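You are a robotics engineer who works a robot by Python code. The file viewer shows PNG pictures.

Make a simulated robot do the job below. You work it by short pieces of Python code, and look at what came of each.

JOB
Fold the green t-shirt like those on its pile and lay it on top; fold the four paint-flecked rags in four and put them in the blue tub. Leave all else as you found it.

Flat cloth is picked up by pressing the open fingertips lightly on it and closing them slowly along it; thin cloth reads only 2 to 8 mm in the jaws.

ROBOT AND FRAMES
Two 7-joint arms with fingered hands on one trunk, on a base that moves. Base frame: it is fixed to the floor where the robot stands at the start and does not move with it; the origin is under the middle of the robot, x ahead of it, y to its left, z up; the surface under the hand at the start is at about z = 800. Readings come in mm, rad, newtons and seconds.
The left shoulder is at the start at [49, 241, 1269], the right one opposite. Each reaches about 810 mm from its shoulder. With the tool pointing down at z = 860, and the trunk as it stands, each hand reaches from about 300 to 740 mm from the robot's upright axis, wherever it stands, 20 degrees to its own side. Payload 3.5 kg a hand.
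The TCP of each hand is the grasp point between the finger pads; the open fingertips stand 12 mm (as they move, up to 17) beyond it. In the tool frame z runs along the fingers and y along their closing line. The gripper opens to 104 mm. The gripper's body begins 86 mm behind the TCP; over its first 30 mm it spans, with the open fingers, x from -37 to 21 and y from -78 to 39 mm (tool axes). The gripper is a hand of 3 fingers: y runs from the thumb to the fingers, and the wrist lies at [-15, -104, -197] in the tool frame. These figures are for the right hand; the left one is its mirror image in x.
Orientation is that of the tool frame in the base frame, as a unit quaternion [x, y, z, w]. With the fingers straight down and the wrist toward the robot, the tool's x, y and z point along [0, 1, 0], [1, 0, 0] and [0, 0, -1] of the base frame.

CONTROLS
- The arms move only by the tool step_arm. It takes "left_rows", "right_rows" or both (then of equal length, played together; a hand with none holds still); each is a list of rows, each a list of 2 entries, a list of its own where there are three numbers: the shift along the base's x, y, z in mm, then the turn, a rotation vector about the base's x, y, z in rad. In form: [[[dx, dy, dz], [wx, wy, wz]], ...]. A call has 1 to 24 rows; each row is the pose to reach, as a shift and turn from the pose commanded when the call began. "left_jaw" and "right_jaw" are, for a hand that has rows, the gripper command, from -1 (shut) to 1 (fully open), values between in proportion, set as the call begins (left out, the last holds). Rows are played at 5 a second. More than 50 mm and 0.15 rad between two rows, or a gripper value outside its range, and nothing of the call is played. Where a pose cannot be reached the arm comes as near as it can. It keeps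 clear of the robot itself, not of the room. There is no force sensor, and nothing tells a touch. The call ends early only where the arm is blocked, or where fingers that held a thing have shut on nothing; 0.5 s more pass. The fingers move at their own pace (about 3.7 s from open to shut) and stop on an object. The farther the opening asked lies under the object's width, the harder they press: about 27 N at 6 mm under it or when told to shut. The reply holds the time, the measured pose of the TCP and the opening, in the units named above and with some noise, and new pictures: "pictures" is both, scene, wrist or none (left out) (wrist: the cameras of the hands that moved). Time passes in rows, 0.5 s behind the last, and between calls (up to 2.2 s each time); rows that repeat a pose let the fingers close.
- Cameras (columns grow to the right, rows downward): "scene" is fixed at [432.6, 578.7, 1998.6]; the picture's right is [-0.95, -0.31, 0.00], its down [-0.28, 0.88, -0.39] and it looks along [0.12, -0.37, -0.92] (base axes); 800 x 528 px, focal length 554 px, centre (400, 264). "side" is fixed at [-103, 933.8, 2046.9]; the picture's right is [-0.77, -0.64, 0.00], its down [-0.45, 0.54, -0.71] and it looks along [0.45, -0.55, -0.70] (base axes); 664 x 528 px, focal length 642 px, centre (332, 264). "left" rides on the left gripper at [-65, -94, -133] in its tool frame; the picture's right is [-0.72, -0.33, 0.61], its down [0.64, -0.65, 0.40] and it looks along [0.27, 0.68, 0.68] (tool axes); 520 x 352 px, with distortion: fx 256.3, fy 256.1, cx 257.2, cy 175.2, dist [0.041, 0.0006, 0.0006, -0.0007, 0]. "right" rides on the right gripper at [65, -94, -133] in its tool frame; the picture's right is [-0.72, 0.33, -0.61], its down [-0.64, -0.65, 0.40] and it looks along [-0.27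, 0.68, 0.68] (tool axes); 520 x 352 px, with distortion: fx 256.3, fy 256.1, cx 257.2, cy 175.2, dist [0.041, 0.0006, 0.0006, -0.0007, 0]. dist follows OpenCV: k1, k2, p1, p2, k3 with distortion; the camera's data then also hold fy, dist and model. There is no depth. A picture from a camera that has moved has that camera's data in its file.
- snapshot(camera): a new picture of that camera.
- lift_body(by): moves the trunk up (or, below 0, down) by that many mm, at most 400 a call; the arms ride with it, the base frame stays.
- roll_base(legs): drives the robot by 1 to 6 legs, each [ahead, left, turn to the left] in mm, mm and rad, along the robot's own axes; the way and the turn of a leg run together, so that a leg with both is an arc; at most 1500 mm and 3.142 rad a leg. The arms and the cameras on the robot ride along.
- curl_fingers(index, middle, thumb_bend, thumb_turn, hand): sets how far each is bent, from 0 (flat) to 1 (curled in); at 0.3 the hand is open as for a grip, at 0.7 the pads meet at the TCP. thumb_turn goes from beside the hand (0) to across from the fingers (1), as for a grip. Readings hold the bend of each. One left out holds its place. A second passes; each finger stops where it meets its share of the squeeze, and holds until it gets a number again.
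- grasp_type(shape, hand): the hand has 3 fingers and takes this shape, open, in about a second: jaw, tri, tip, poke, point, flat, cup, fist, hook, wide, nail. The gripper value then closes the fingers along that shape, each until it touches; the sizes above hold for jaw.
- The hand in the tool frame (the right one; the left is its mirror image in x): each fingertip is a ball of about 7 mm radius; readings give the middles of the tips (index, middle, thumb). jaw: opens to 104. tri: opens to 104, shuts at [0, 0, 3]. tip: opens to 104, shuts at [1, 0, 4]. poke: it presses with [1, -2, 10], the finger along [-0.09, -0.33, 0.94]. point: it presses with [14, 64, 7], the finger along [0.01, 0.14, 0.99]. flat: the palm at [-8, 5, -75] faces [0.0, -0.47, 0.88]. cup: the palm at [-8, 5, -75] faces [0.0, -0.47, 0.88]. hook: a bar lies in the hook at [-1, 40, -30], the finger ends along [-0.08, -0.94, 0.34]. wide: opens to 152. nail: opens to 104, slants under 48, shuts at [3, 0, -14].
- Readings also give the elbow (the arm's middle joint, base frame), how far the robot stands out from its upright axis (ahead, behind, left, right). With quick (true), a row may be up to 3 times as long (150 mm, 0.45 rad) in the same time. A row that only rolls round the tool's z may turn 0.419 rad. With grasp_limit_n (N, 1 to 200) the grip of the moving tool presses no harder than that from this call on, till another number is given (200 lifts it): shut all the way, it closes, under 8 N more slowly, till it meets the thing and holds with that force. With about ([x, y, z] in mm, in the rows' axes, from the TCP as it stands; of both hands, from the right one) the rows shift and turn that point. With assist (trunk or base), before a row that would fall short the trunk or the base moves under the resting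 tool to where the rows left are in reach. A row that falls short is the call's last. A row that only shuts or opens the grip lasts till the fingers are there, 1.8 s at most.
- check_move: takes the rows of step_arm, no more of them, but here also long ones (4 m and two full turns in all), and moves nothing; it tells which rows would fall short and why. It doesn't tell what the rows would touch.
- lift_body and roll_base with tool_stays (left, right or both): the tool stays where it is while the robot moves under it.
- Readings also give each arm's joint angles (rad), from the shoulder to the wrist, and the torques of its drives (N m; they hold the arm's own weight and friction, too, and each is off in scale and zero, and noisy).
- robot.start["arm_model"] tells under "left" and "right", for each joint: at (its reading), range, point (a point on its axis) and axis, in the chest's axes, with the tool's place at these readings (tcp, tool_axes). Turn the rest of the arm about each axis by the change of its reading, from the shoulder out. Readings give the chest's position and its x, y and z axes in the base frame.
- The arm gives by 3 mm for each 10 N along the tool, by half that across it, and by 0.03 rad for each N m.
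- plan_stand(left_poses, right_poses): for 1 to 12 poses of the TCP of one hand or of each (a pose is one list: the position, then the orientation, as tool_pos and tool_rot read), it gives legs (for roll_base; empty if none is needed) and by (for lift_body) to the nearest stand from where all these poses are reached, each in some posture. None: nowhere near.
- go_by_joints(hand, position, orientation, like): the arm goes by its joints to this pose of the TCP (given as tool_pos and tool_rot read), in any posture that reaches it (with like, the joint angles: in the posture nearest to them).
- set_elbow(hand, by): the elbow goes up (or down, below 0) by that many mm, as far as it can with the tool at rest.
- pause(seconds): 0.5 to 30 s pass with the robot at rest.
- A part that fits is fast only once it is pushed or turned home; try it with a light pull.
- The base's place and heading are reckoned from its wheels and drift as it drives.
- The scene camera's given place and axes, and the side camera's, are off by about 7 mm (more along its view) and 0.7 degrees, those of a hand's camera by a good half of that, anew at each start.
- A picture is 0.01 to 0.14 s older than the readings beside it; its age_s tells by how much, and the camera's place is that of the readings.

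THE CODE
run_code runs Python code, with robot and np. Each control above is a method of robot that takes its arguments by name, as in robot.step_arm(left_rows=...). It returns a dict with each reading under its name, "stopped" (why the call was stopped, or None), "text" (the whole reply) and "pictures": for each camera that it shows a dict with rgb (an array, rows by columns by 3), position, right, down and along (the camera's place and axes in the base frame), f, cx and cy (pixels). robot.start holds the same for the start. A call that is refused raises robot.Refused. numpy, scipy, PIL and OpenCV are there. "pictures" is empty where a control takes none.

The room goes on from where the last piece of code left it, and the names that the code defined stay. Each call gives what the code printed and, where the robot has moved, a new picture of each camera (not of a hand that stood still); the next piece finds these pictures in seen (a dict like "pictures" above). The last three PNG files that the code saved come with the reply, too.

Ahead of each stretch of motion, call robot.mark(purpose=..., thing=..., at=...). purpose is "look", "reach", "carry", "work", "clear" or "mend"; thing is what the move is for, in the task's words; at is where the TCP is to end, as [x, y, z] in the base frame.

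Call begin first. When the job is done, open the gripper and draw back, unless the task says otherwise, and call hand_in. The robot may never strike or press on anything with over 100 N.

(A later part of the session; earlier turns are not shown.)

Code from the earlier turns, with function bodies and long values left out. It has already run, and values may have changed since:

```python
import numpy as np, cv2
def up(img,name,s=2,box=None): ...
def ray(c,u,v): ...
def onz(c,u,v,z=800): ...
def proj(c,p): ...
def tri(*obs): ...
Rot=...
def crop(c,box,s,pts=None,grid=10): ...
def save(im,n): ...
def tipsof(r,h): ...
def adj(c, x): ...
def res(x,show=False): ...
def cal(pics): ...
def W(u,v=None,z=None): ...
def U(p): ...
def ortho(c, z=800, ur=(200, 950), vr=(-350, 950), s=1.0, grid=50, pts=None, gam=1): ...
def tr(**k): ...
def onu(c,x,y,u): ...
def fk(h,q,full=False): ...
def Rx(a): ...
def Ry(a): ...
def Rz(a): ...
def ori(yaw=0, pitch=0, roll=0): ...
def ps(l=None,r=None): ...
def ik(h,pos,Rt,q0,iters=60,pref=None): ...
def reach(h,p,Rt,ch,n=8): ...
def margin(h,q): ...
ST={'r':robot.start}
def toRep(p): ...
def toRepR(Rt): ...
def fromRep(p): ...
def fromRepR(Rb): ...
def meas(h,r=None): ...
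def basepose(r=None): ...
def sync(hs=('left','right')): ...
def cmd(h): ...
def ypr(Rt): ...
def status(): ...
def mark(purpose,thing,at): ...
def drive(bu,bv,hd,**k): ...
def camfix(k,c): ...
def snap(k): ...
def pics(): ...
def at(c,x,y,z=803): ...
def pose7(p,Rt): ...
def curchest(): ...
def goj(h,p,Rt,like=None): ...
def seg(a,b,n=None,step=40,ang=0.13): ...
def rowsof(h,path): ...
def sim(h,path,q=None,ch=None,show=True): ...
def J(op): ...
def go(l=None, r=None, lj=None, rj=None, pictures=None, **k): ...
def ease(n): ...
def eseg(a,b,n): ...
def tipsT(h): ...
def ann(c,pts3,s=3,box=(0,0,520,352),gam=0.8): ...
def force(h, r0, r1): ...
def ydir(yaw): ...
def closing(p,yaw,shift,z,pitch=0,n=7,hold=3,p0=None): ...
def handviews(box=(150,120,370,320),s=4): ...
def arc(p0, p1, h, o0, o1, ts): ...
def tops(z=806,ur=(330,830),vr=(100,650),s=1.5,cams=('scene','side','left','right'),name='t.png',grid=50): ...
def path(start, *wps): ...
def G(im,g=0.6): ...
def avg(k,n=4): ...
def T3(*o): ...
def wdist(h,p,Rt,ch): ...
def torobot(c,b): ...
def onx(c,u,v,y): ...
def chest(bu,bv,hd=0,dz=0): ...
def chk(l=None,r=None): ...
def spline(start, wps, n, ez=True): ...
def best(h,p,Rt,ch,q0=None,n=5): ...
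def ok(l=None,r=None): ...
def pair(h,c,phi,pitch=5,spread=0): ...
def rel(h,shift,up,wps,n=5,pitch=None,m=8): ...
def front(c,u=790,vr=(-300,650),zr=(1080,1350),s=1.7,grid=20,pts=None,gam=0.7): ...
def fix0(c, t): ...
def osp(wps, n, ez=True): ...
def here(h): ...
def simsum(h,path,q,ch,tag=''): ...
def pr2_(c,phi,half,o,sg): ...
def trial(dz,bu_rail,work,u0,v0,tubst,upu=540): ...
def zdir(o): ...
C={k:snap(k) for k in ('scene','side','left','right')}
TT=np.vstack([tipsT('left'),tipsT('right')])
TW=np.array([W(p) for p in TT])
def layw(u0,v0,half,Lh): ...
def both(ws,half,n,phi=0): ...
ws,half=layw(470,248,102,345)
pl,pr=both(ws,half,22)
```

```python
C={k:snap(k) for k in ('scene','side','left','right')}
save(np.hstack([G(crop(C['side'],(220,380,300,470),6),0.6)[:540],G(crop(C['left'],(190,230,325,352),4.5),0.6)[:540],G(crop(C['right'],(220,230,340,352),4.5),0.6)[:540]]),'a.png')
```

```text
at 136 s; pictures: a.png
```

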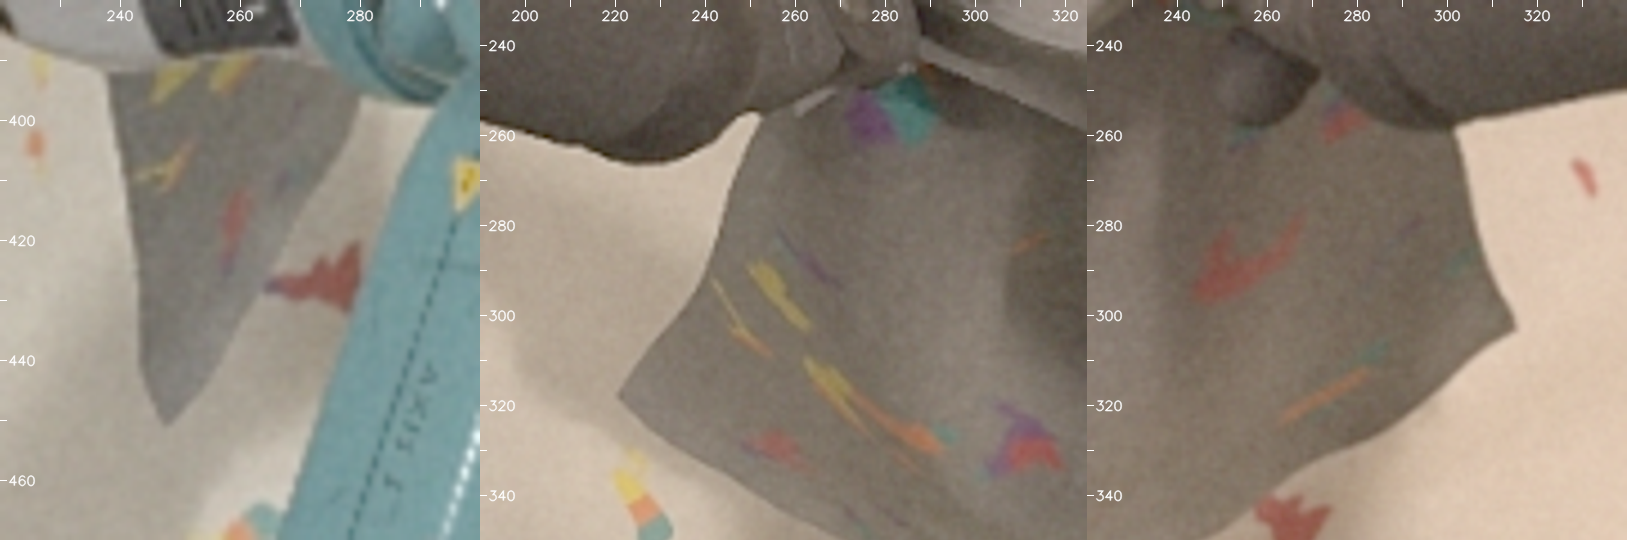

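```python
pc,e=T3((C['side'],248,451),(C['left'],220.5,317.5));print(pc,e,onu(C['right'],315.5,302.5,560))
Lh=1240-pc[2];print(Lh)
if 300<Lh<370:
    ws,half=layw(470,248,102,Lh)
    pl,pr=both(ws,half,22)
    mark('work','grey paint-flecked rag',[480,146,820])
    if ok(pl,pr):
        go(pl,pr);status()
        C=tops(802,(400,760),(80,420),2.2,grid=20)
```

```text
[567.4 394.1 923.6] [3.2, 3.2] [560.   150.35 955.66]
316.4
t 141.0 stopped: None base [ 21.7 295.9  -0.4] chest [  68.  294. 1200.] bow 7.6
  left [648.1 349.8 946.8] [ 36.  -14.9 -35.1] cmd [648.  350.  946.4] open 0.0 q [ 1.4   0.47 -1.38  1.54  0.77 -1.18  2.05] elb [ 361.  643. 1117.]
  right [648.1 146.3 946. ] [-36.  -15.1  35. ] cmd [648.  146.  946.4] open 0.0 q [ 1.23  0.63 -1.13  1.59  0.79 -1.18  1.79] elb [ 319. -107. 1091.]
at 141 s; pictures: scene, right, left, side, t.png
```

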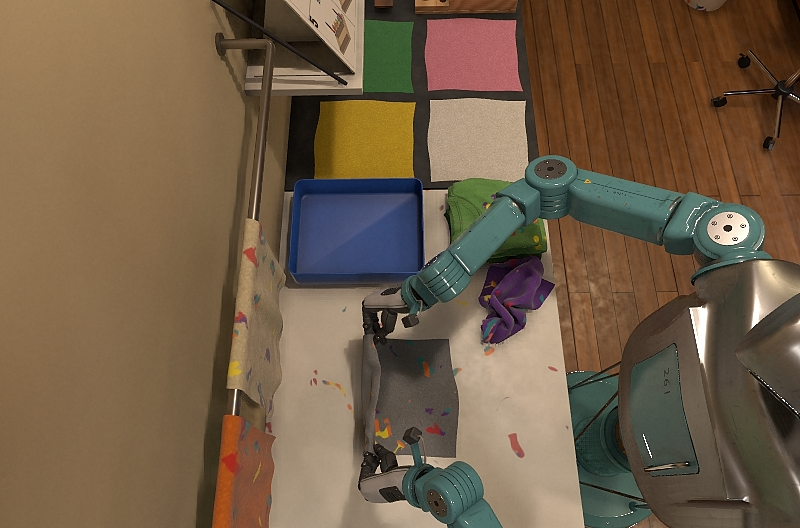

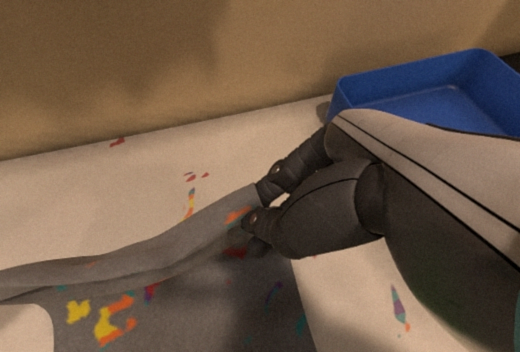

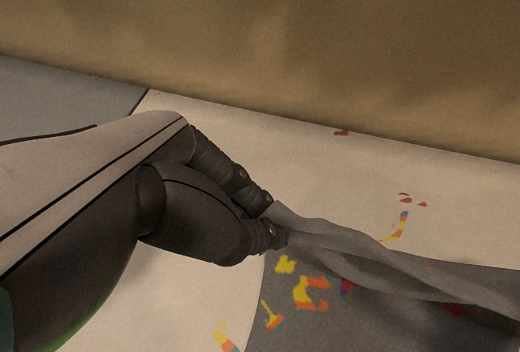

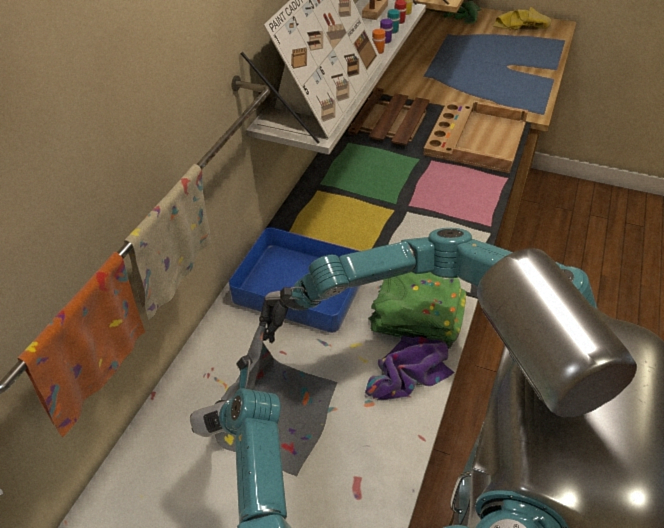

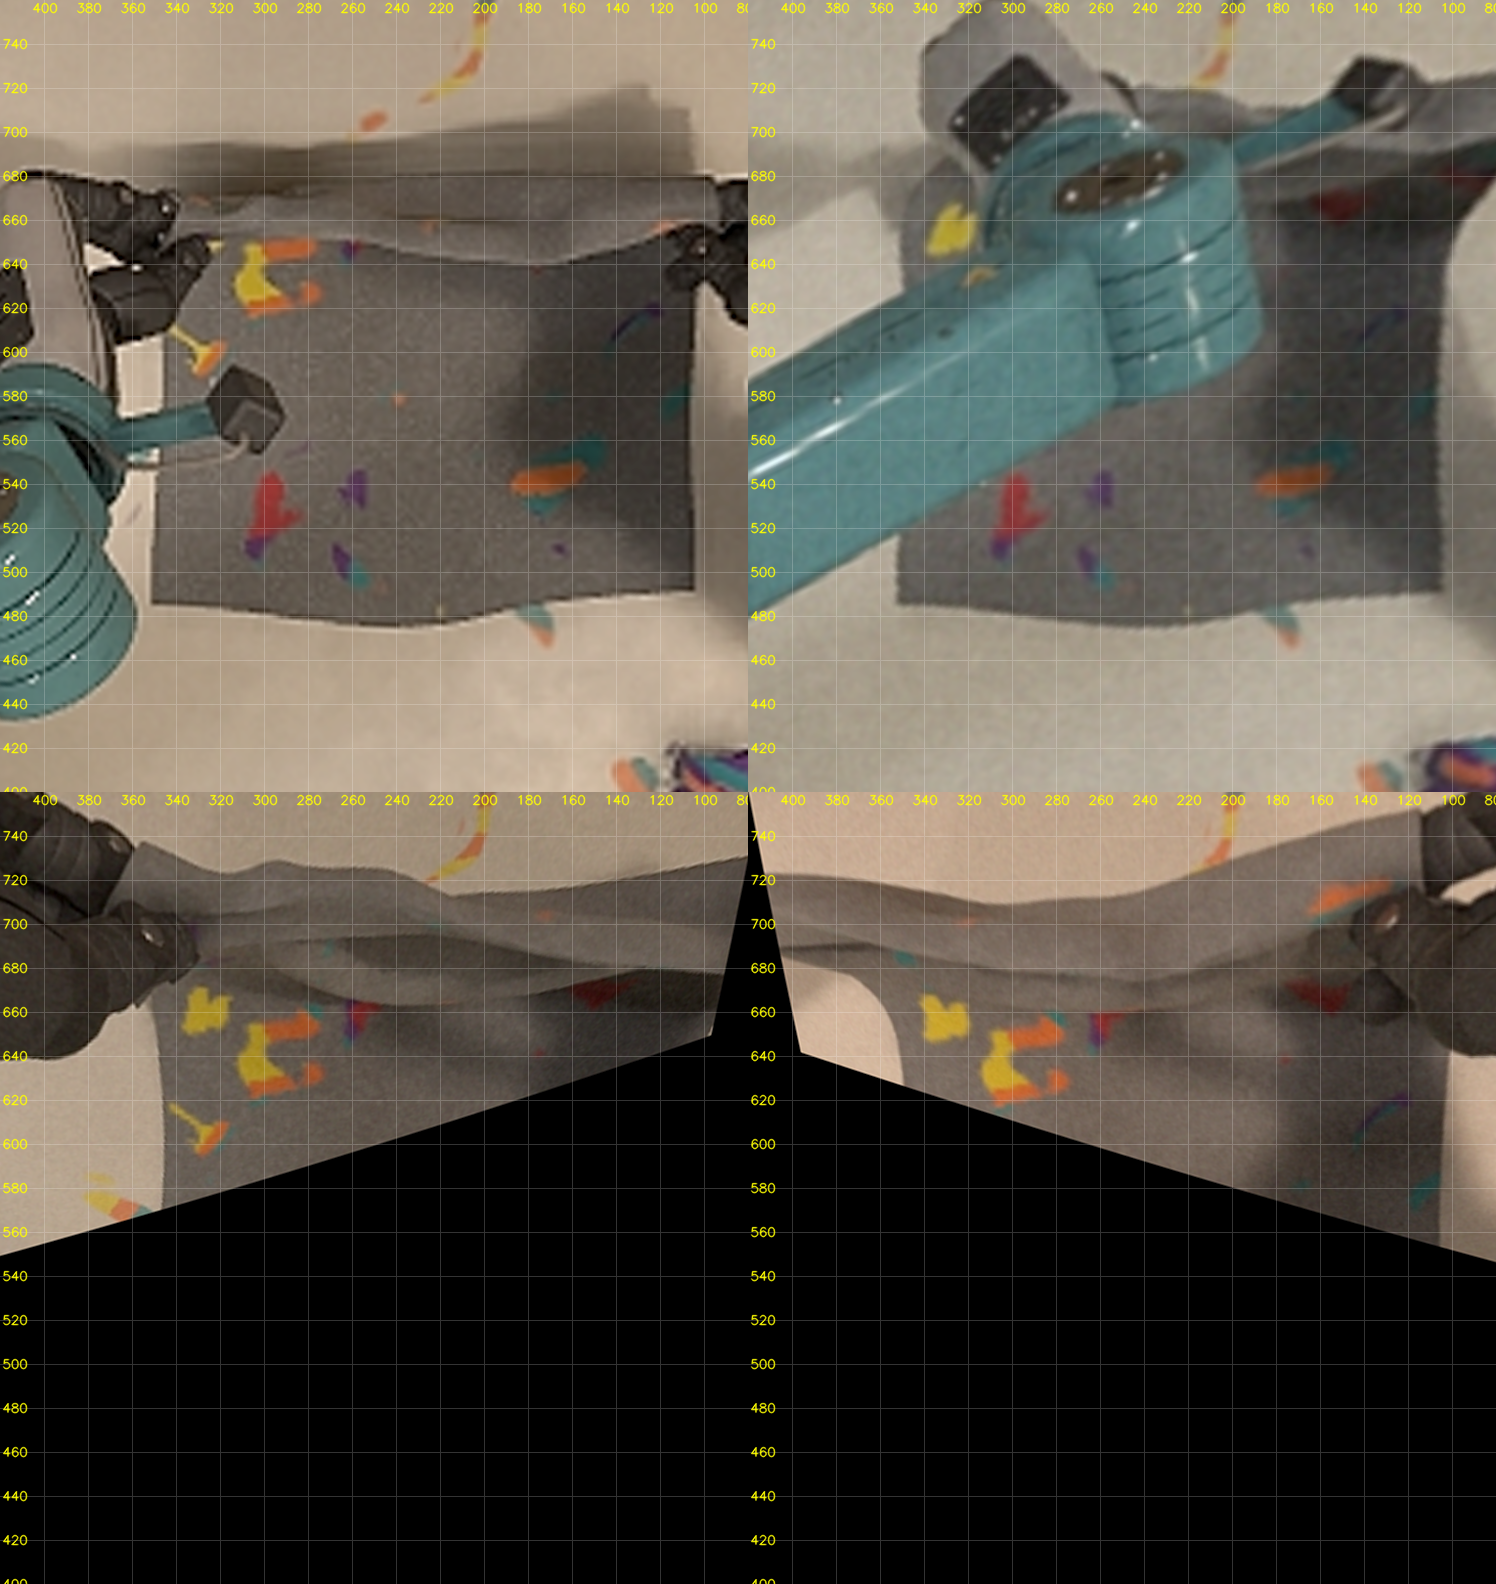

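```python
ws=[([590,237,922],(38,-20,33)),([530,229,862],(42,-25,30)),([500,228,824],(45,-28,28))]
pl,pr=both(ws,103,13,1.4)
if ok(pl,pr):
    go(pl,pr);status();print(tipsT('left'),tipsT('right'))
    C=tops(805,(430,700),(60,400),2.3,grid=20)
```

```text
t 144.5 stopped: None base [ 21.7 295.9  -0.4] chest [  67.  294. 1202.] bow 7.5
  left [497.7 331.2 823.6] [ 46.3 -28.1 -27.8] cmd [497.5 331.  824. ] open 0.0 q [ 1.11  0.52 -1.47  1.85  0.64 -1.32  2.46] elb [ 322.  658. 1049.]
  right [502.3 125.2 824. ] [-43.8 -28.1  28.2] cmd [502.5 125.  824. ] open 0.0 q [ 0.92  0.85 -1.2   1.92  0.74 -1.17  2.08] elb [ 245. -159. 1053.]
[[505.33 328.52 820.93]
 [486.44 331.63 819.58]
 [494.39 324.41 824.56]] [[513.62 128.99 818.92]
 [487.22 125.6  825.84]
 [504.33 121.57 822.13]]
at 144 s; pictures: scene, right, left, side, t.png
```

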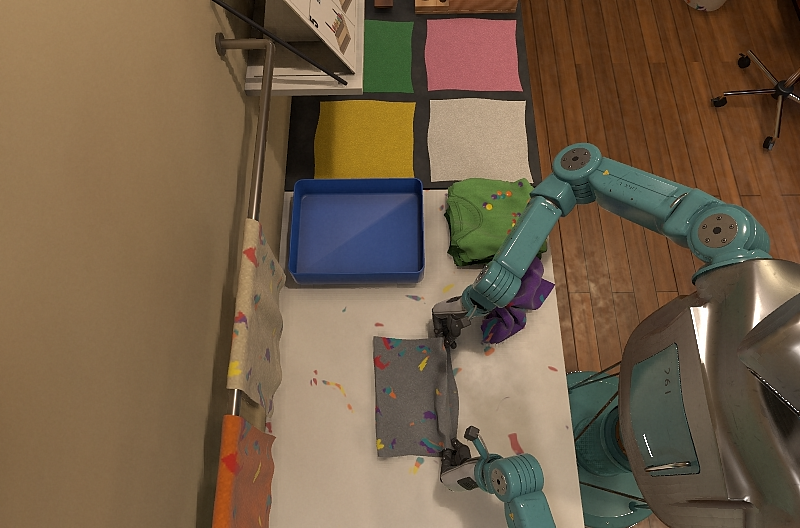

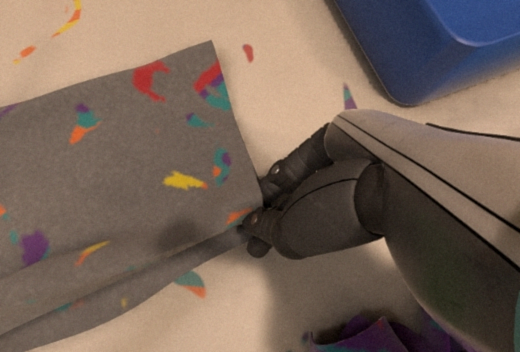

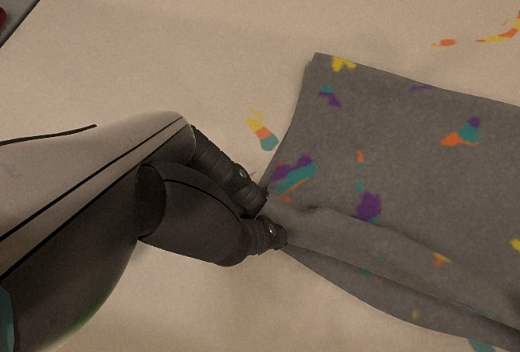

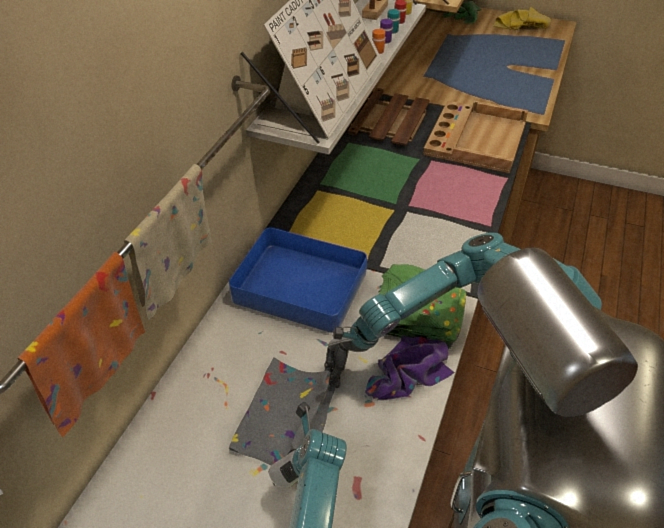

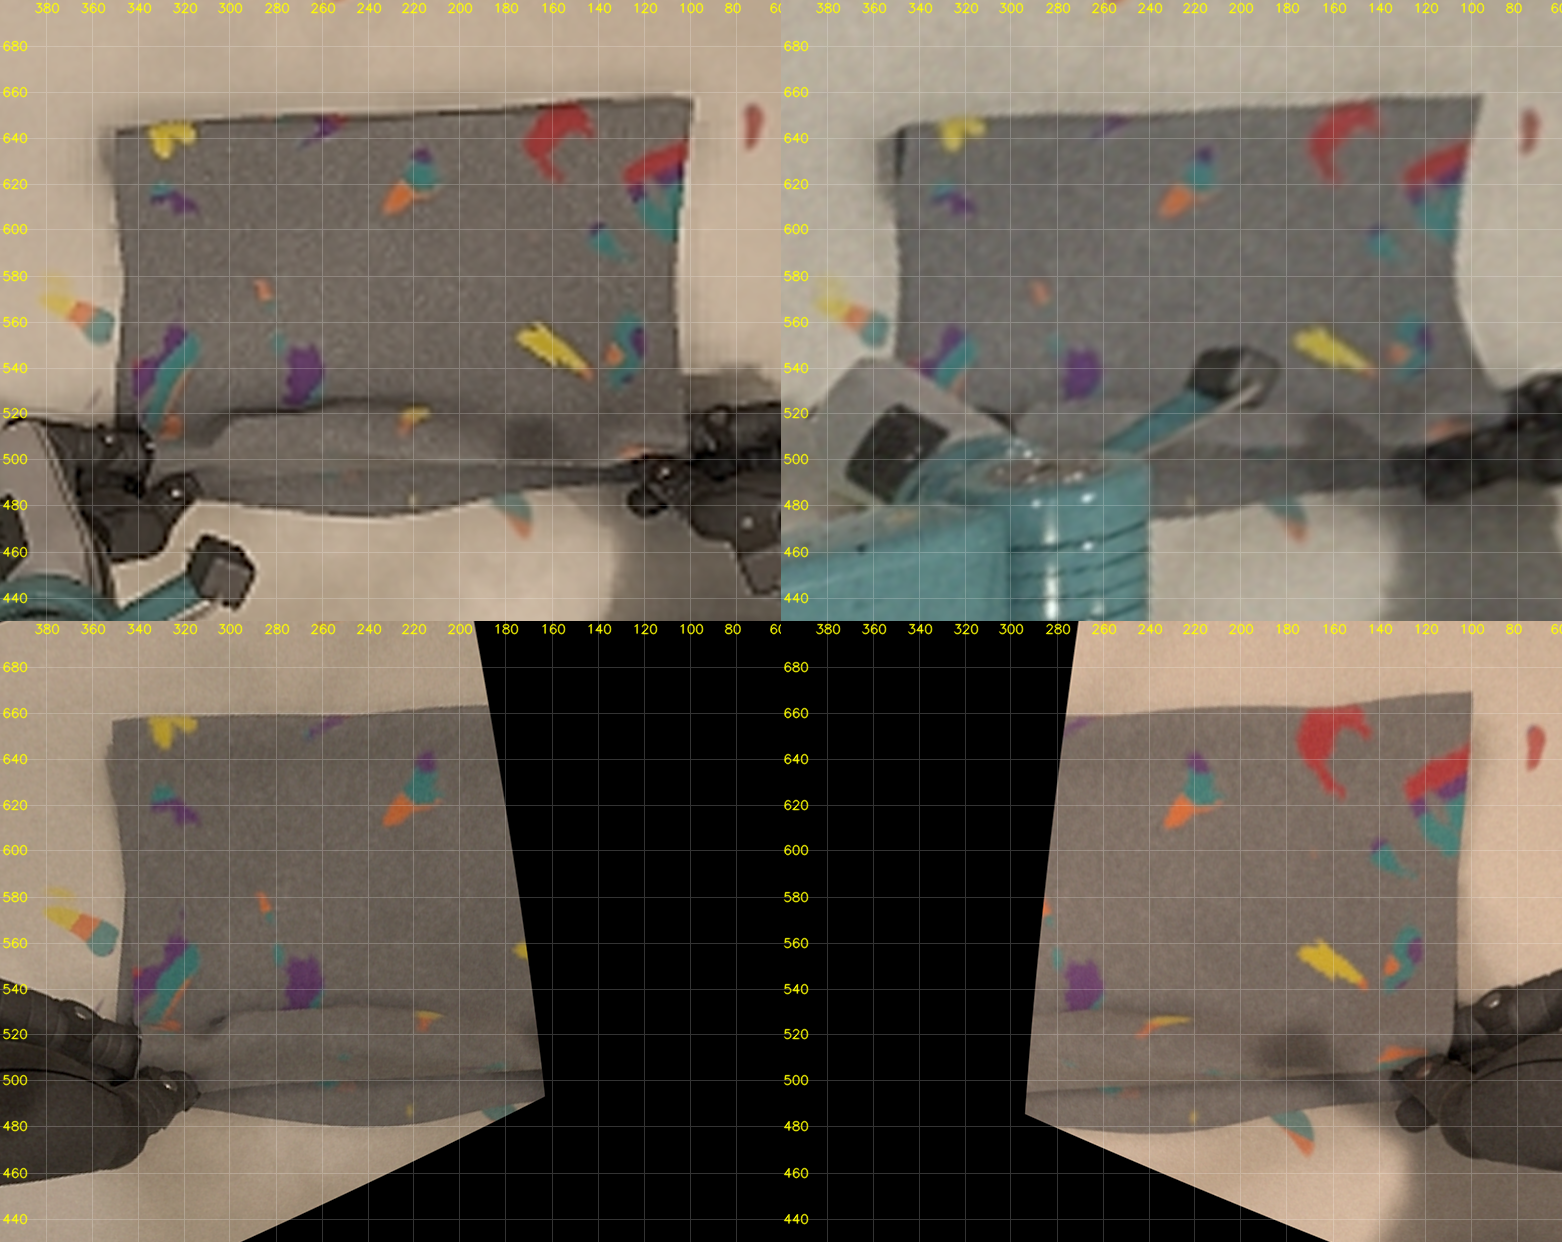

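```python
def letgo(h,sg,back=(-7,4,0),out=(-32,22,22)):
    p,o=here(h);a=p+np.array(back)*[1,sg,1];b=p+np.array(out)*[1,sg,1]
    return seg(cmd(h),(a,ori(*o)),4),(a,o),(b,o)
l1,la,lb=letgo('left',1);r1,ra,rb=letgo('right',-1)
pl=l1+osp([la,lb,([470,345,900],(0,-8,-8)),([490,290,890],(-70,0,0))],20)
pr=r1+osp([ra,rb,([530,105,905],(10,-8,8)),([625,165,890],(75,0,-8))],20)
mark('clear','grey paint-flecked rag',pr[-1][0])
simsum('left',pl,None,curchest());simsum('right',pr,None,curchest())
if ok(pl,pr):
    go(pl,pr,30,30);status()
    C=tops(805,(430,700),(60,400),2.3,grid=20)
```

```text
left err 0 margin 0.44 at 7 / 24 [ 1.18  0.62 -1.46  2.07  0.71 -1.43  2.42] end [ 1.6   0.47 -1.81  1.74  1.35 -0.67  0.13] elbow zmin [ 319.  663. 1048.]
 right err 0 margin 0.41 at 6 / 24 [ 0.93  1.   -1.17  2.1   0.8  -1.21  2.08] end [ 1.34  0.51 -1.29  1.18  1.61 -0.97 -0.85] elbow zmin [ 244. -160. 1054.]
Traceback (most recent call last):
  File "code77", line 11, in <module>
    go(pl,pr,30,30);status()
    ~~^^^^^^^^^^^^^
  File "code17", line 18, in go
    x=robot.step_arm(**a);ST['r']=x;LOG.append(x)
Refused: row 10 steps farther than a row can; nothing moved
at 144 s; pictures: scene, side
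```

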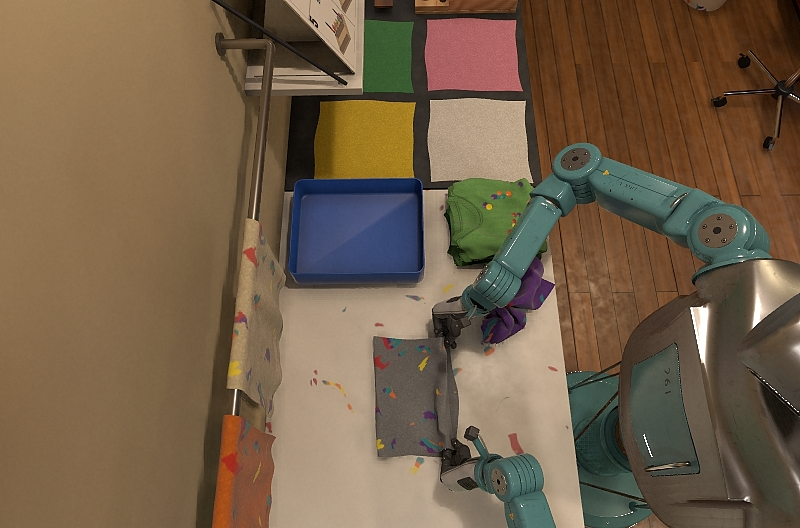

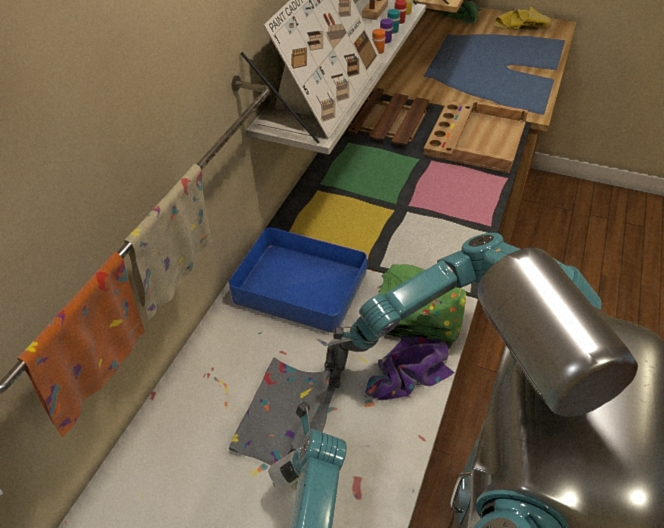

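```python
_go=go
def go(l=None,r=None,lj=None,rj=None,**k):
    pa={h:list(p) for h,p in (('left',l),('right',r)) if p}
    if pa:
        n=max(len(p) for p in pa.values());out={h:[] for h in pa};prev={h:cmd(h) for h in pa}
        for h in pa: pa[h]+=[pa[h][-1]]*(n-len(pa[h]))
        for i in range(n):
            m=1
            for h in pa:
                d=np.linalg.norm(pa[h][i][0]-prev[h][0]);a=np.linalg.norm(Rot.from_matrix(pa[h][i][1]@prev[h][1].T).as_rotvec())
                m=max(m,int(np.ceil(max(d/49,a/0.148)-1e-9)))
            for h in pa: out[h]+=seg(prev[h],pa[h][i],m);prev[h]=pa[h][i]
        l=out.get('left');r=out.get('right')
    return _go(l,r,lj,rj,**k)
def osp2(wl,wr,step=32,ang=0.135,ez=0.3):
    # both hands along their splines, as few rows as the limits allow
    from scipy.interpolate import PchipInterpolator as PI
    fs=[]
    for wps in (wl,wr):
        if wps is None: fs.append(None);continue
        P_=np.array([np.concatenate([np.array(p,float),list(o)+[0]*(3-len(o))]) for p,o in wps])
        d=np.maximum(np.linalg.norm(np.diff(P_[:,:3],axis=0),axis=1)/step,np.radians(np.linalg.norm(np.diff(P_[:,3:],axis=0),axis=1))/ang)
        fs.append((P_,np.maximum(d,1e-3)))
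    if fs[0] and fs[1] and len(wl)==len(wr):
        d=np.maximum(fs[0][1],fs[1][1]);fs=[(fs[0][0],d),(fs[1][0],d)]
    for n in range(2,120):
        t=np.arange(0,n+1)/n;t=(1-ez)*t+ez*t*t*(3-2*t);res_=[];good=True
        for f in fs:
            if f is None: res_.append(None);continue
            s=np.concatenate([[0],np.cumsum(f[1])]);X=PI(s/s[-1],f[0])(t)
            pa=[(x[:3],ori(*x[3:])) for x in X]
            for a,b in zip(pa[:-1],pa[1:]):
                if np.linalg.norm(a[0]-b[0])>min(49,step*1.25) or np.linalg.norm(Rot.from_matrix(a[1]@b[1].T).as_rotvec())>0.147: good=False;break
            res_.append(pa[1:])
            if not good:break
        if good: return res_
a,b=osp2([la,lb,([470,345,900],(0,-8,-8)),([490,290,890],(-70,0,0))],[ra,rb,([530,105,905],(10,-8,8)),([625,165,890],(75,0,-8))])
pl=l1+a;pr=r1+b;print(len(pl))
if ok(pl,pr):
    go(pl,pr,30,30);status()
    C=tops(805,(430,700),(60,400),2.3,grid=20)
```

```text
31
t 151.6 stopped: None base [ 21.7 295.9  -0.4] chest [  68.  294. 1201.] bow 7.5
  left [490.3 290.1 890.6] [-70.2   0.    0.1] cmd [490. 290. 890.] open 31.9 q [ 1.59  0.48 -1.8   1.74  1.35 -0.67  0.12] elb [ 370.  644. 1162.]
  right [624.7 164.8 890.3] [74.8  0.1 -7.6] cmd [625. 165. 890.] open 32.1 q [ 1.32  0.51 -1.26  1.18  1.59 -0.99 -0.85] elb [ 344.  -72. 1104.]
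at 152 s; pictures: scene, right, left, side, t.png
```

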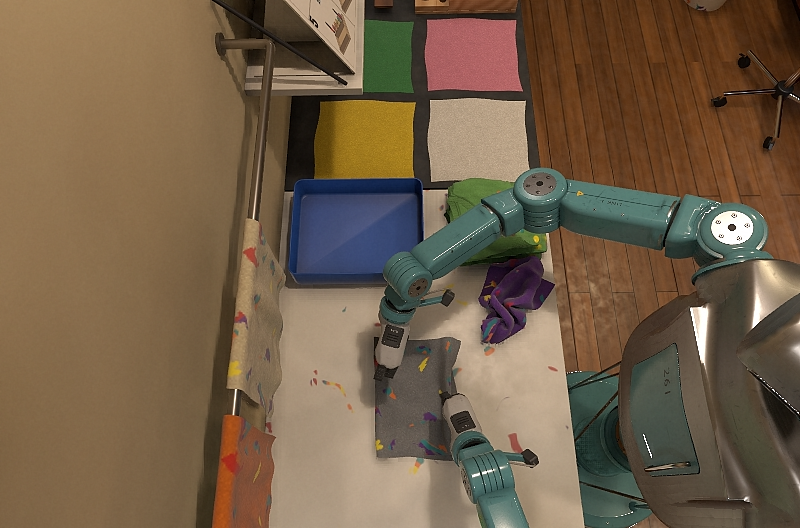

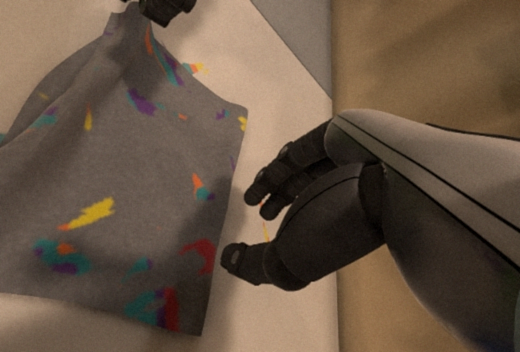

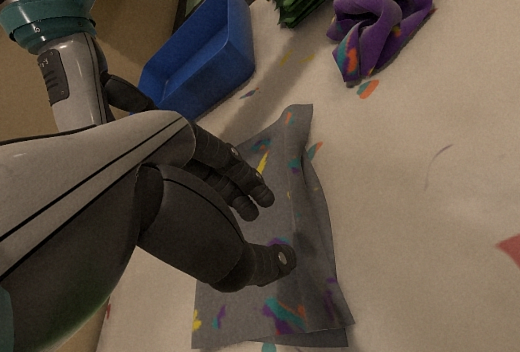

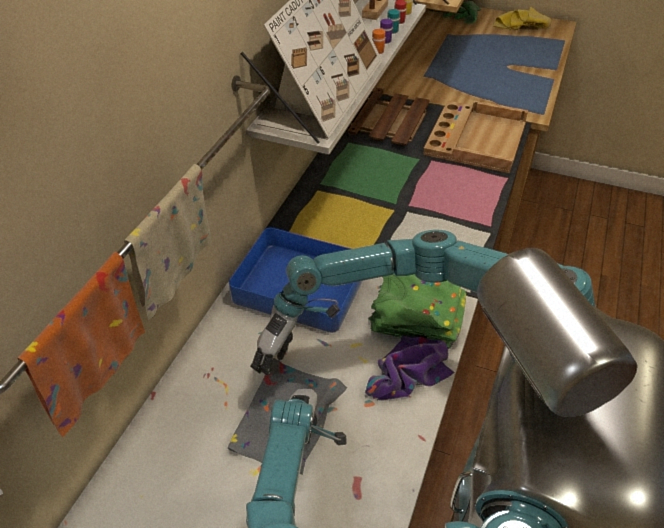

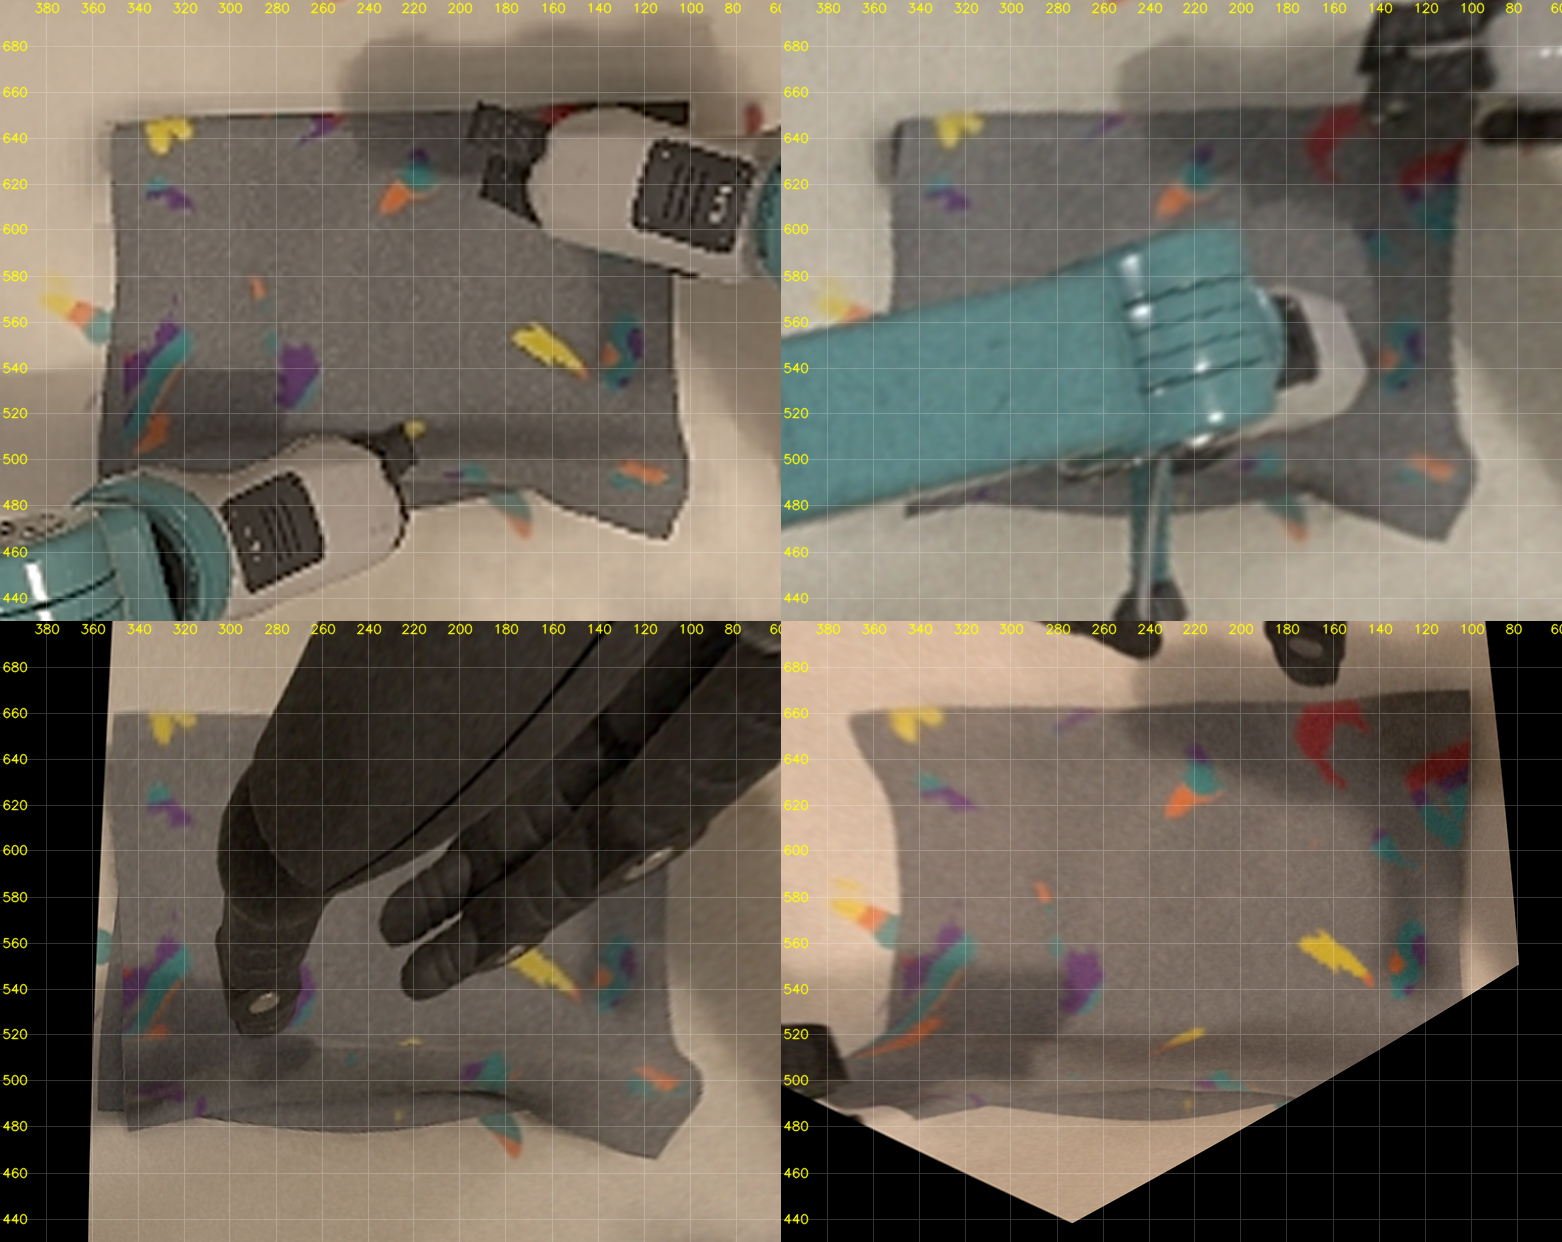

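```python
status()
```

```text
t 151.6 stopped: None base [ 21.7 295.9  -0.4] chest [  68.  294. 1201.] bow 7.5
  left [490.3 290.1 890.6] [-70.2   0.    0.1] cmd [490. 290. 890.] open 31.9 q [ 1.59  0.48 -1.8   1.74  1.35 -0.67  0.12] elb [ 370.  644. 1162.]
  right [624.7 164.8 890.3] [74.8  0.1 -7.6] cmd [625. 165. 890.] open 32.1 q [ 1.32  0.51 -1.26  1.18  1.59 -0.99 -0.85] elb [ 344.  -72. 1104.]
at 152 s; pictures: none, as the robot has not moved
```

```python
C=tops(806,(400,760),(20,440),1.6)
save(np.hstack([G(C['scene']['rgb'],0.9),G(C['side']['rgb'],0.9)]),'s.png')
```

```text
at 152 s; pictures: t.png, s.png
```

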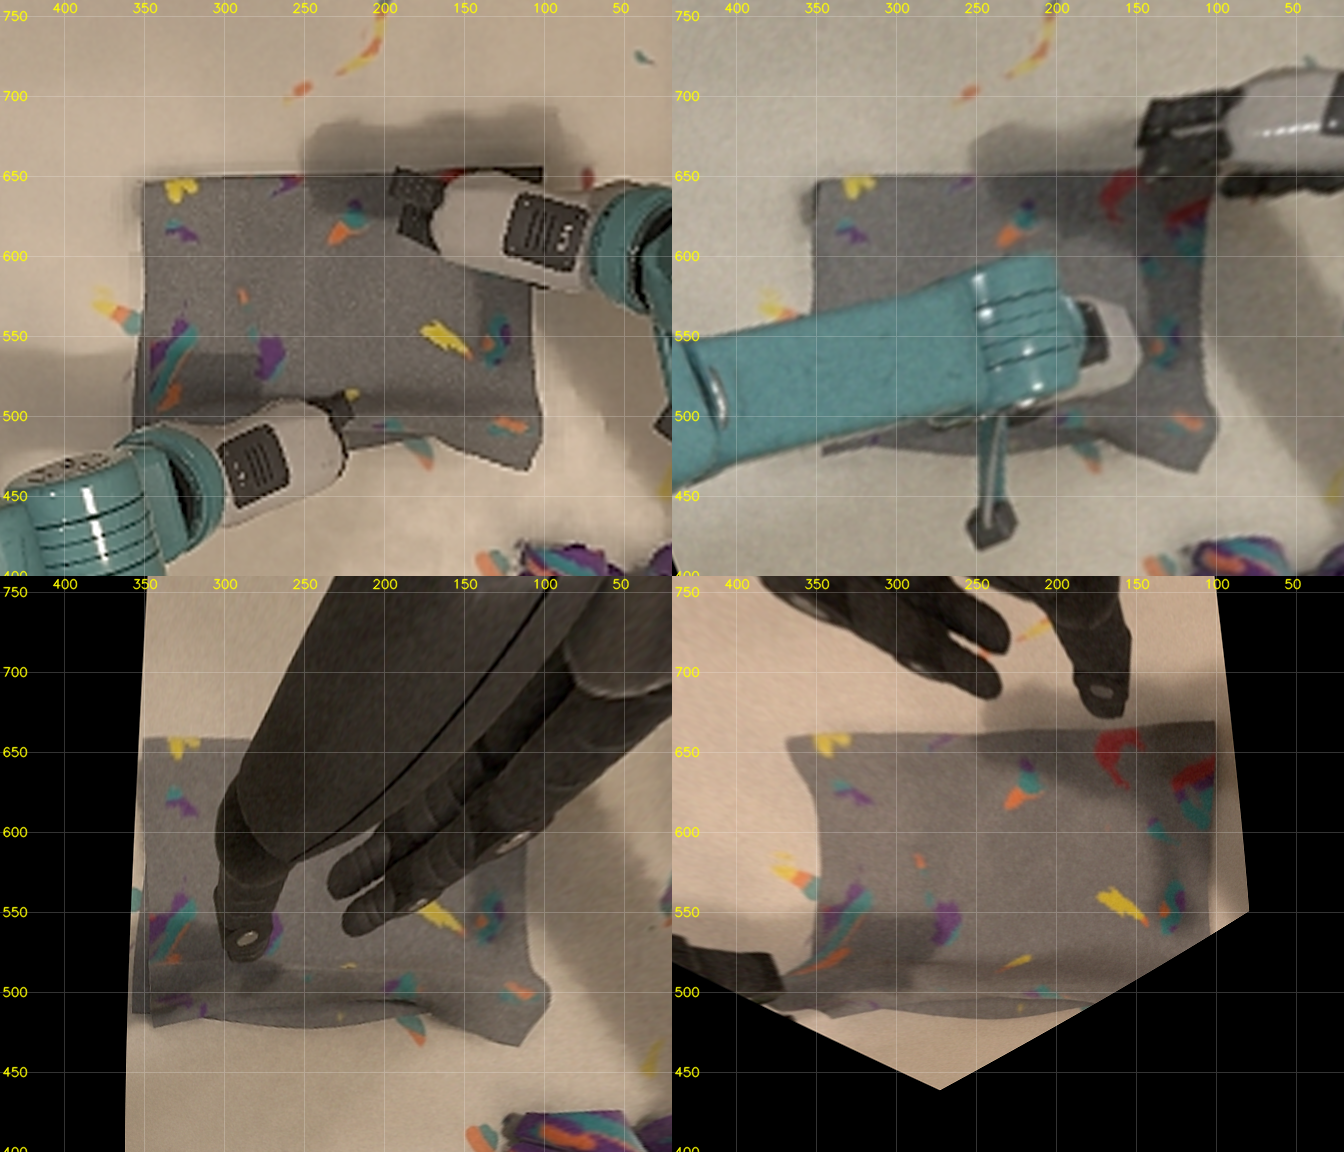

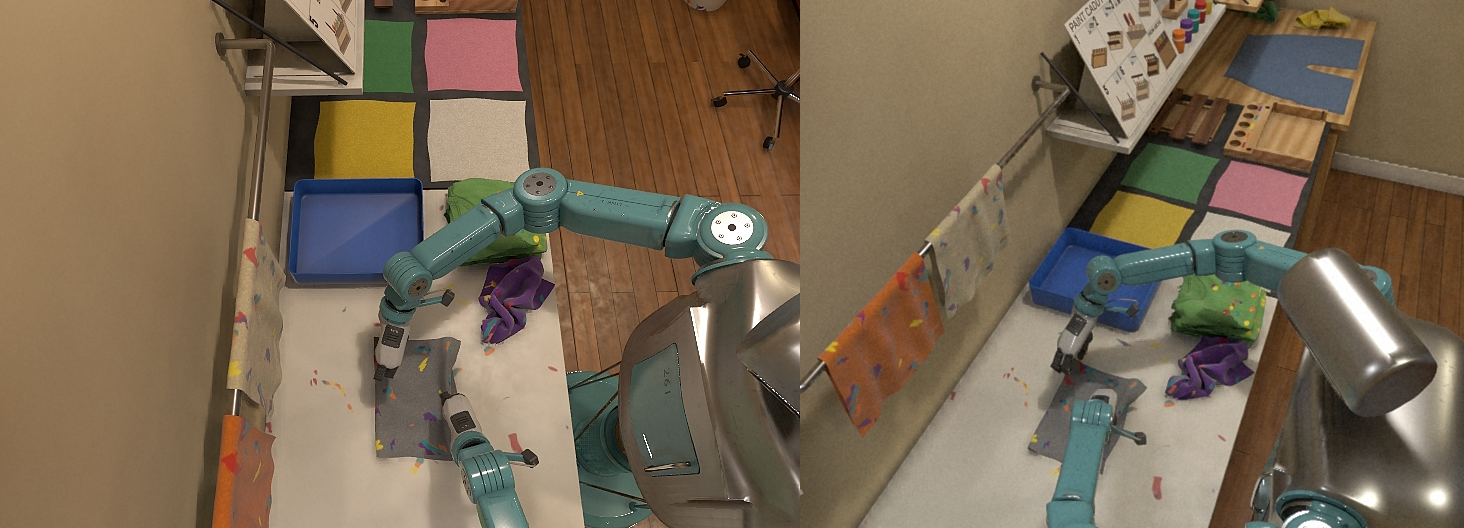

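```python
for yl,yr,rr in ((-90,90,0),(-85,85,-10),(-80,85,-10),(-85,90,-10)):
    pl,pr=osp2([here('left'),([503,236,850],(yl,0,0)),([505,229,811],(yl,0,0))],[here('right'),([632,222,850],(yr,0,rr)),([632,229,811],(yr,0,rr))])
    print(yl,yr,rr,len(pl),ok(pl,pr))
    ql=simsum('left',pl,None,curchest());qr=simsum('right',pr,None,curchest())
    up_l=seg(pl[-1],(pl[-1][0]+[0,0,200],pl[-1][1]));up_r=seg(pr[-1],(pr[-1][0]+[0,0,200],pr[-1][1]))
    simsum('left',up_l,ql,curchest(),'up');simsum('right',up_r,qr,curchest(),'up')
```

```text
right hand would fall short: row 4, 5 (row 4: the arm is stretched; short by 20.0 mm and 0.0 rad; the last pose is in reach with the trunk moved by -100.0 mm; with assist the robot looks for a place from which the rows are in reach)
left fingertips at the last pose, as now bent (base frame): [[410.0, 345.0, 807.0], [426.0, 350.0, 807.0], [402.0, 390.0, 808.0]]
right fingertips at the last pose, as now bent (base frame): [[517.0, 427.0, 807.0], [533.0, 431.0, 807.0], [537.0, 385.0, 808.0]]
-90 90 0 5 False
 left err 0 margin 0.58 at 4 / 5 [ 1.38  0.17 -1.73  1.2   1.77 -0.72 -0.72] end [ 1.38  0.17 -1.73  1.2   1.77 -0.72 -0.72] elbow zmin [ 375.  555. 1099.]
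 right err 18 margin 0.03 at 4 / 5 [ 1.36 -0.1  -1.23  0.06  1.86 -1.22 -1.64] end [ 1.36 -0.1  -1.23  0.06  1.86 -1.22 -1.64] elbow zmin [ 358.  -38. 1104.]
up left err 0 margin 0.61 at 0 / 5 [ 1.46  0.21 -1.72  1.29  1.77 -0.75 -0.64] end [ 1.75  0.26 -1.6   1.44  1.89 -0.96 -0.47] elbow zmin [ 382.  565. 1123.]
up right err 9 margin 0.03 at 1 / 5 [ 1.5  -0.11 -1.24  0.06  1.86 -1.34 -1.55] end [ 1.71 -0.11 -1.22  0.06  1.87 -1.52 -1.42] elbow zmin [ 375.   90. 1121.]
-85 85 -10 4 True
 left err 0 margin 0.59 at 3 / 4 [ 1.4   0.19 -1.76  1.26  1.69 -0.66 -0.55] end [ 1.4   0.19 -1.76  1.26  1.69 -0.66 -0.55] elbow zmin [ 376.  561. 1103.]
 right err 0 margin 0.62 at 3 / 4 [ 1.24  0.22 -1.26  0.79  1.65 -0.93 -1.24] end [ 1.24  0.22 -1.26  0.79  1.65 -0.93 -1.24] elbow zmin [ 356.   12. 1071.]
up left err 0 margin 0.62 at 0 / 5 [ 1.48  0.22 -1.75  1.35  1.69 -0.7  -0.47] end [ 1.76  0.28 -1.62  1.49  1.83 -0.92 -0.33] elbow zmin [ 382.  570. 1127.]
up right err 0 margin 0.68 at 0 / 5 [ 1.29  0.28 -1.27  0.92  1.63 -0.97 -1.12] end [ 1.55  0.35 -1.23  1.1   1.67 -1.2  -0.88] elbow zmin [ 360.   -6. 1088.]
-80 85 -10 3 True
 left err 0 margin 0.61 at 2 / 3 [ 1.41  0.21 -1.79  1.31  1.58 -0.61 -0.36] end [ 1.41  0.21 -1.79  1.31  1.58 -0.61 -0.36] elbow zmin [ 377.  565. 1107.]
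 right err 0 margin 0.62 at 2 / 3 [ 1.24  0.22 -1.26  0.79  1.65 -0.93 -1.24] end [ 1.24  0.22 -1.26  0.79  1.65 -0.93 -1.24] elbow zmin [ 356.   12. 1071.]
up left err 0 margin 0.64 at 0 / 5 [ 1.49  0.24 -1.78  1.4   1.59 -0.66 -0.29] end [ 1.77  0.29 -1.63  1.53  1.75 -0.89 -0.19] elbow zmin [ 382.  574. 1131.]
up right err 0 margin 0.68 at 0 / 5 [ 1.29  0.28 -1.27  0.92  1.63 -0.97 -1.12] end [ 1.55  0.35 -1.23  1.1   1.67 -1.2  -0.88] elbow zmin [ 360.   -6. 1088.]
-85 90 -10 4 True
 left err 0 margin 0.59 at 3 / 4 [ 1.4   0.19 -1.76  1.26  1.69 -0.66 -0.55] end [ 1.4   0.19 -1.76  1.26  1.69 -0.66 -0.55] elbow zmin [ 376.  561. 1103.]
 right err 0 margin 0.57 at 3 / 4 [ 1.25  0.17 -1.24  0.68  1.7  -1.   -1.4 ] end [ 1.25  0.17 -1.24  0.68  1.7  -1.   -1.4 ] elbow zmin [ 360.   25. 1075.]
up left err 0 margin 0.62 at 0 / 5 [ 1.48  0.22 -1.75  1.35  1.69 -0.7  -0.47] end [ 1.76  0.28 -1.62  1.49  1.83 -0.92 -0.33] elbow zmin [ 382.  570. 1127.]
up right err 0 margin 0.64 at 0 / 5 [ 1.3   0.24 -1.25  0.83  1.68 -1.03 -1.27] end [ 1.55  0.32 -1.22  1.03  1.72 -1.24 -1.01] elbow zmin [ 363.    5. 1090.]
at 152 s; pictures: scene, side
```

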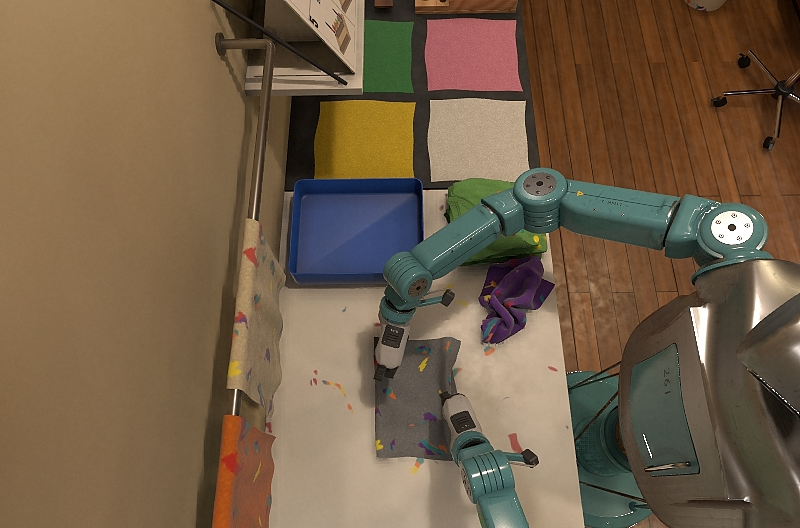

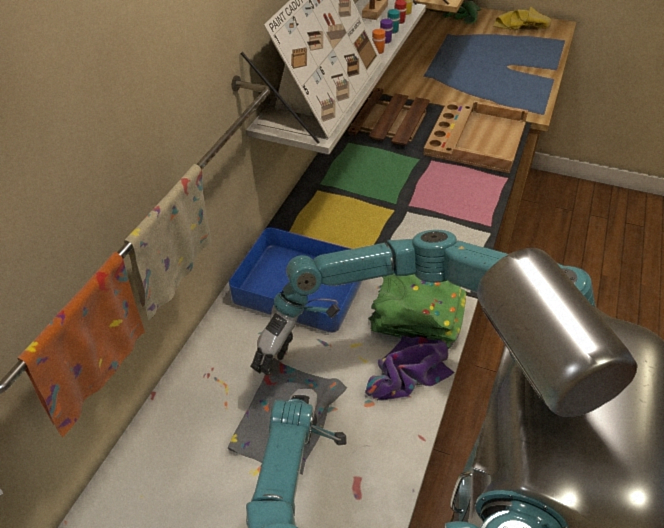

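```python
OL=(-85,0,0);OR=(85,0,-10)
PL=np.array([506,229,811.]);PR=np.array([632,228,811.])
mark('reach','grey paint-flecked rag',PL)
pl,pr=osp2([here('left'),(PL+[-1,3,32],OL),(PL,OL)],[here('right'),(PR+[0,-3,32],OR),(PR,OR)],step=22)
r0=ST['r']
go(pl,pr,35,35)
status();print(tipsT('left').round(),tipsT('right').round())
mark('work','grey paint-flecked rag',PL+[0,0,35])
def shut(p,o,shift=3.5,n=6,hold=2):
    out=[(p+ydir(o[0])*shift*min(1,i/n),ori(*o)) for i in range(1,n+1)]
    return out+[out[-1]]*hold
cl,cr=shut(PL,OL),shut(PR,OR)
go(cl+seg(cl[-1],(cl[-1][0]+[0,0,35],cl[-1][1]),3),cr+seg(cr[-1],(cr[-1][0]+[0,0,35],cr[-1][1]),3),0,0)
status()
C={k:snap(k) for k in ('left','right','scene','side')}
save(np.hstack([crop(C['left'],(0,0,520,352),1.6,grid=0),crop(C['right'],(0,0,520,352),1.6,grid=0)]),'h.png')
save(np.hstack([crop(C['scene'],(340,300,500,480),4,grid=0),crop(C['side'],(210,320,370,500),4,grid=0)]),'s.png')
```

```text
t 153.2 stopped: None base [ 21.6 296.   -0.4] chest [  67.  294. 1202.] bow 7.5
  left [505.6 228.6 813.2] [-84.9   0.1   0.3] cmd [506. 229. 811.] open 35.6 q [ 1.39  0.19 -1.75  1.26  1.67 -0.67 -0.55] elb [ 376.  561. 1102.]
  right [631.7 228.7 813.4] [85.   0.3 -9.8] cmd [632. 228. 811.] open 35.4 q [ 1.23  0.22 -1.23  0.79  1.63 -0.94 -1.24] elb [ 355.   11. 1070.]
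[[502. 204. 811.]
 [519. 206. 809.]
 [503. 254. 810.]] [[628. 253. 810.]
 [645. 251. 811.]
 [630. 203. 811.]]
t 158.0 stopped: None base [ 21.7 295.9  -0.4] chest [  68.  294. 1200.] bow 7.6
  left [506.4 225.1 846.7] [-84.9  -0.1   0.2] cmd [506.3 225.5 846. ] open 0.0 q [ 1.46  0.21 -1.73  1.33  1.66 -0.71 -0.46] elb [ 382.  566. 1120.]
  right [632.3 231.5 846.2] [ 84.9  -0.1 -10. ] cmd [632.3 231.5 846. ] open 0.0 q [ 1.29  0.27 -1.29  0.91  1.64 -0.96 -1.12] elb [ 361.   -3. 1087.]
at 158 s; pictures: scene, right, left, side, h.png, s.png
```

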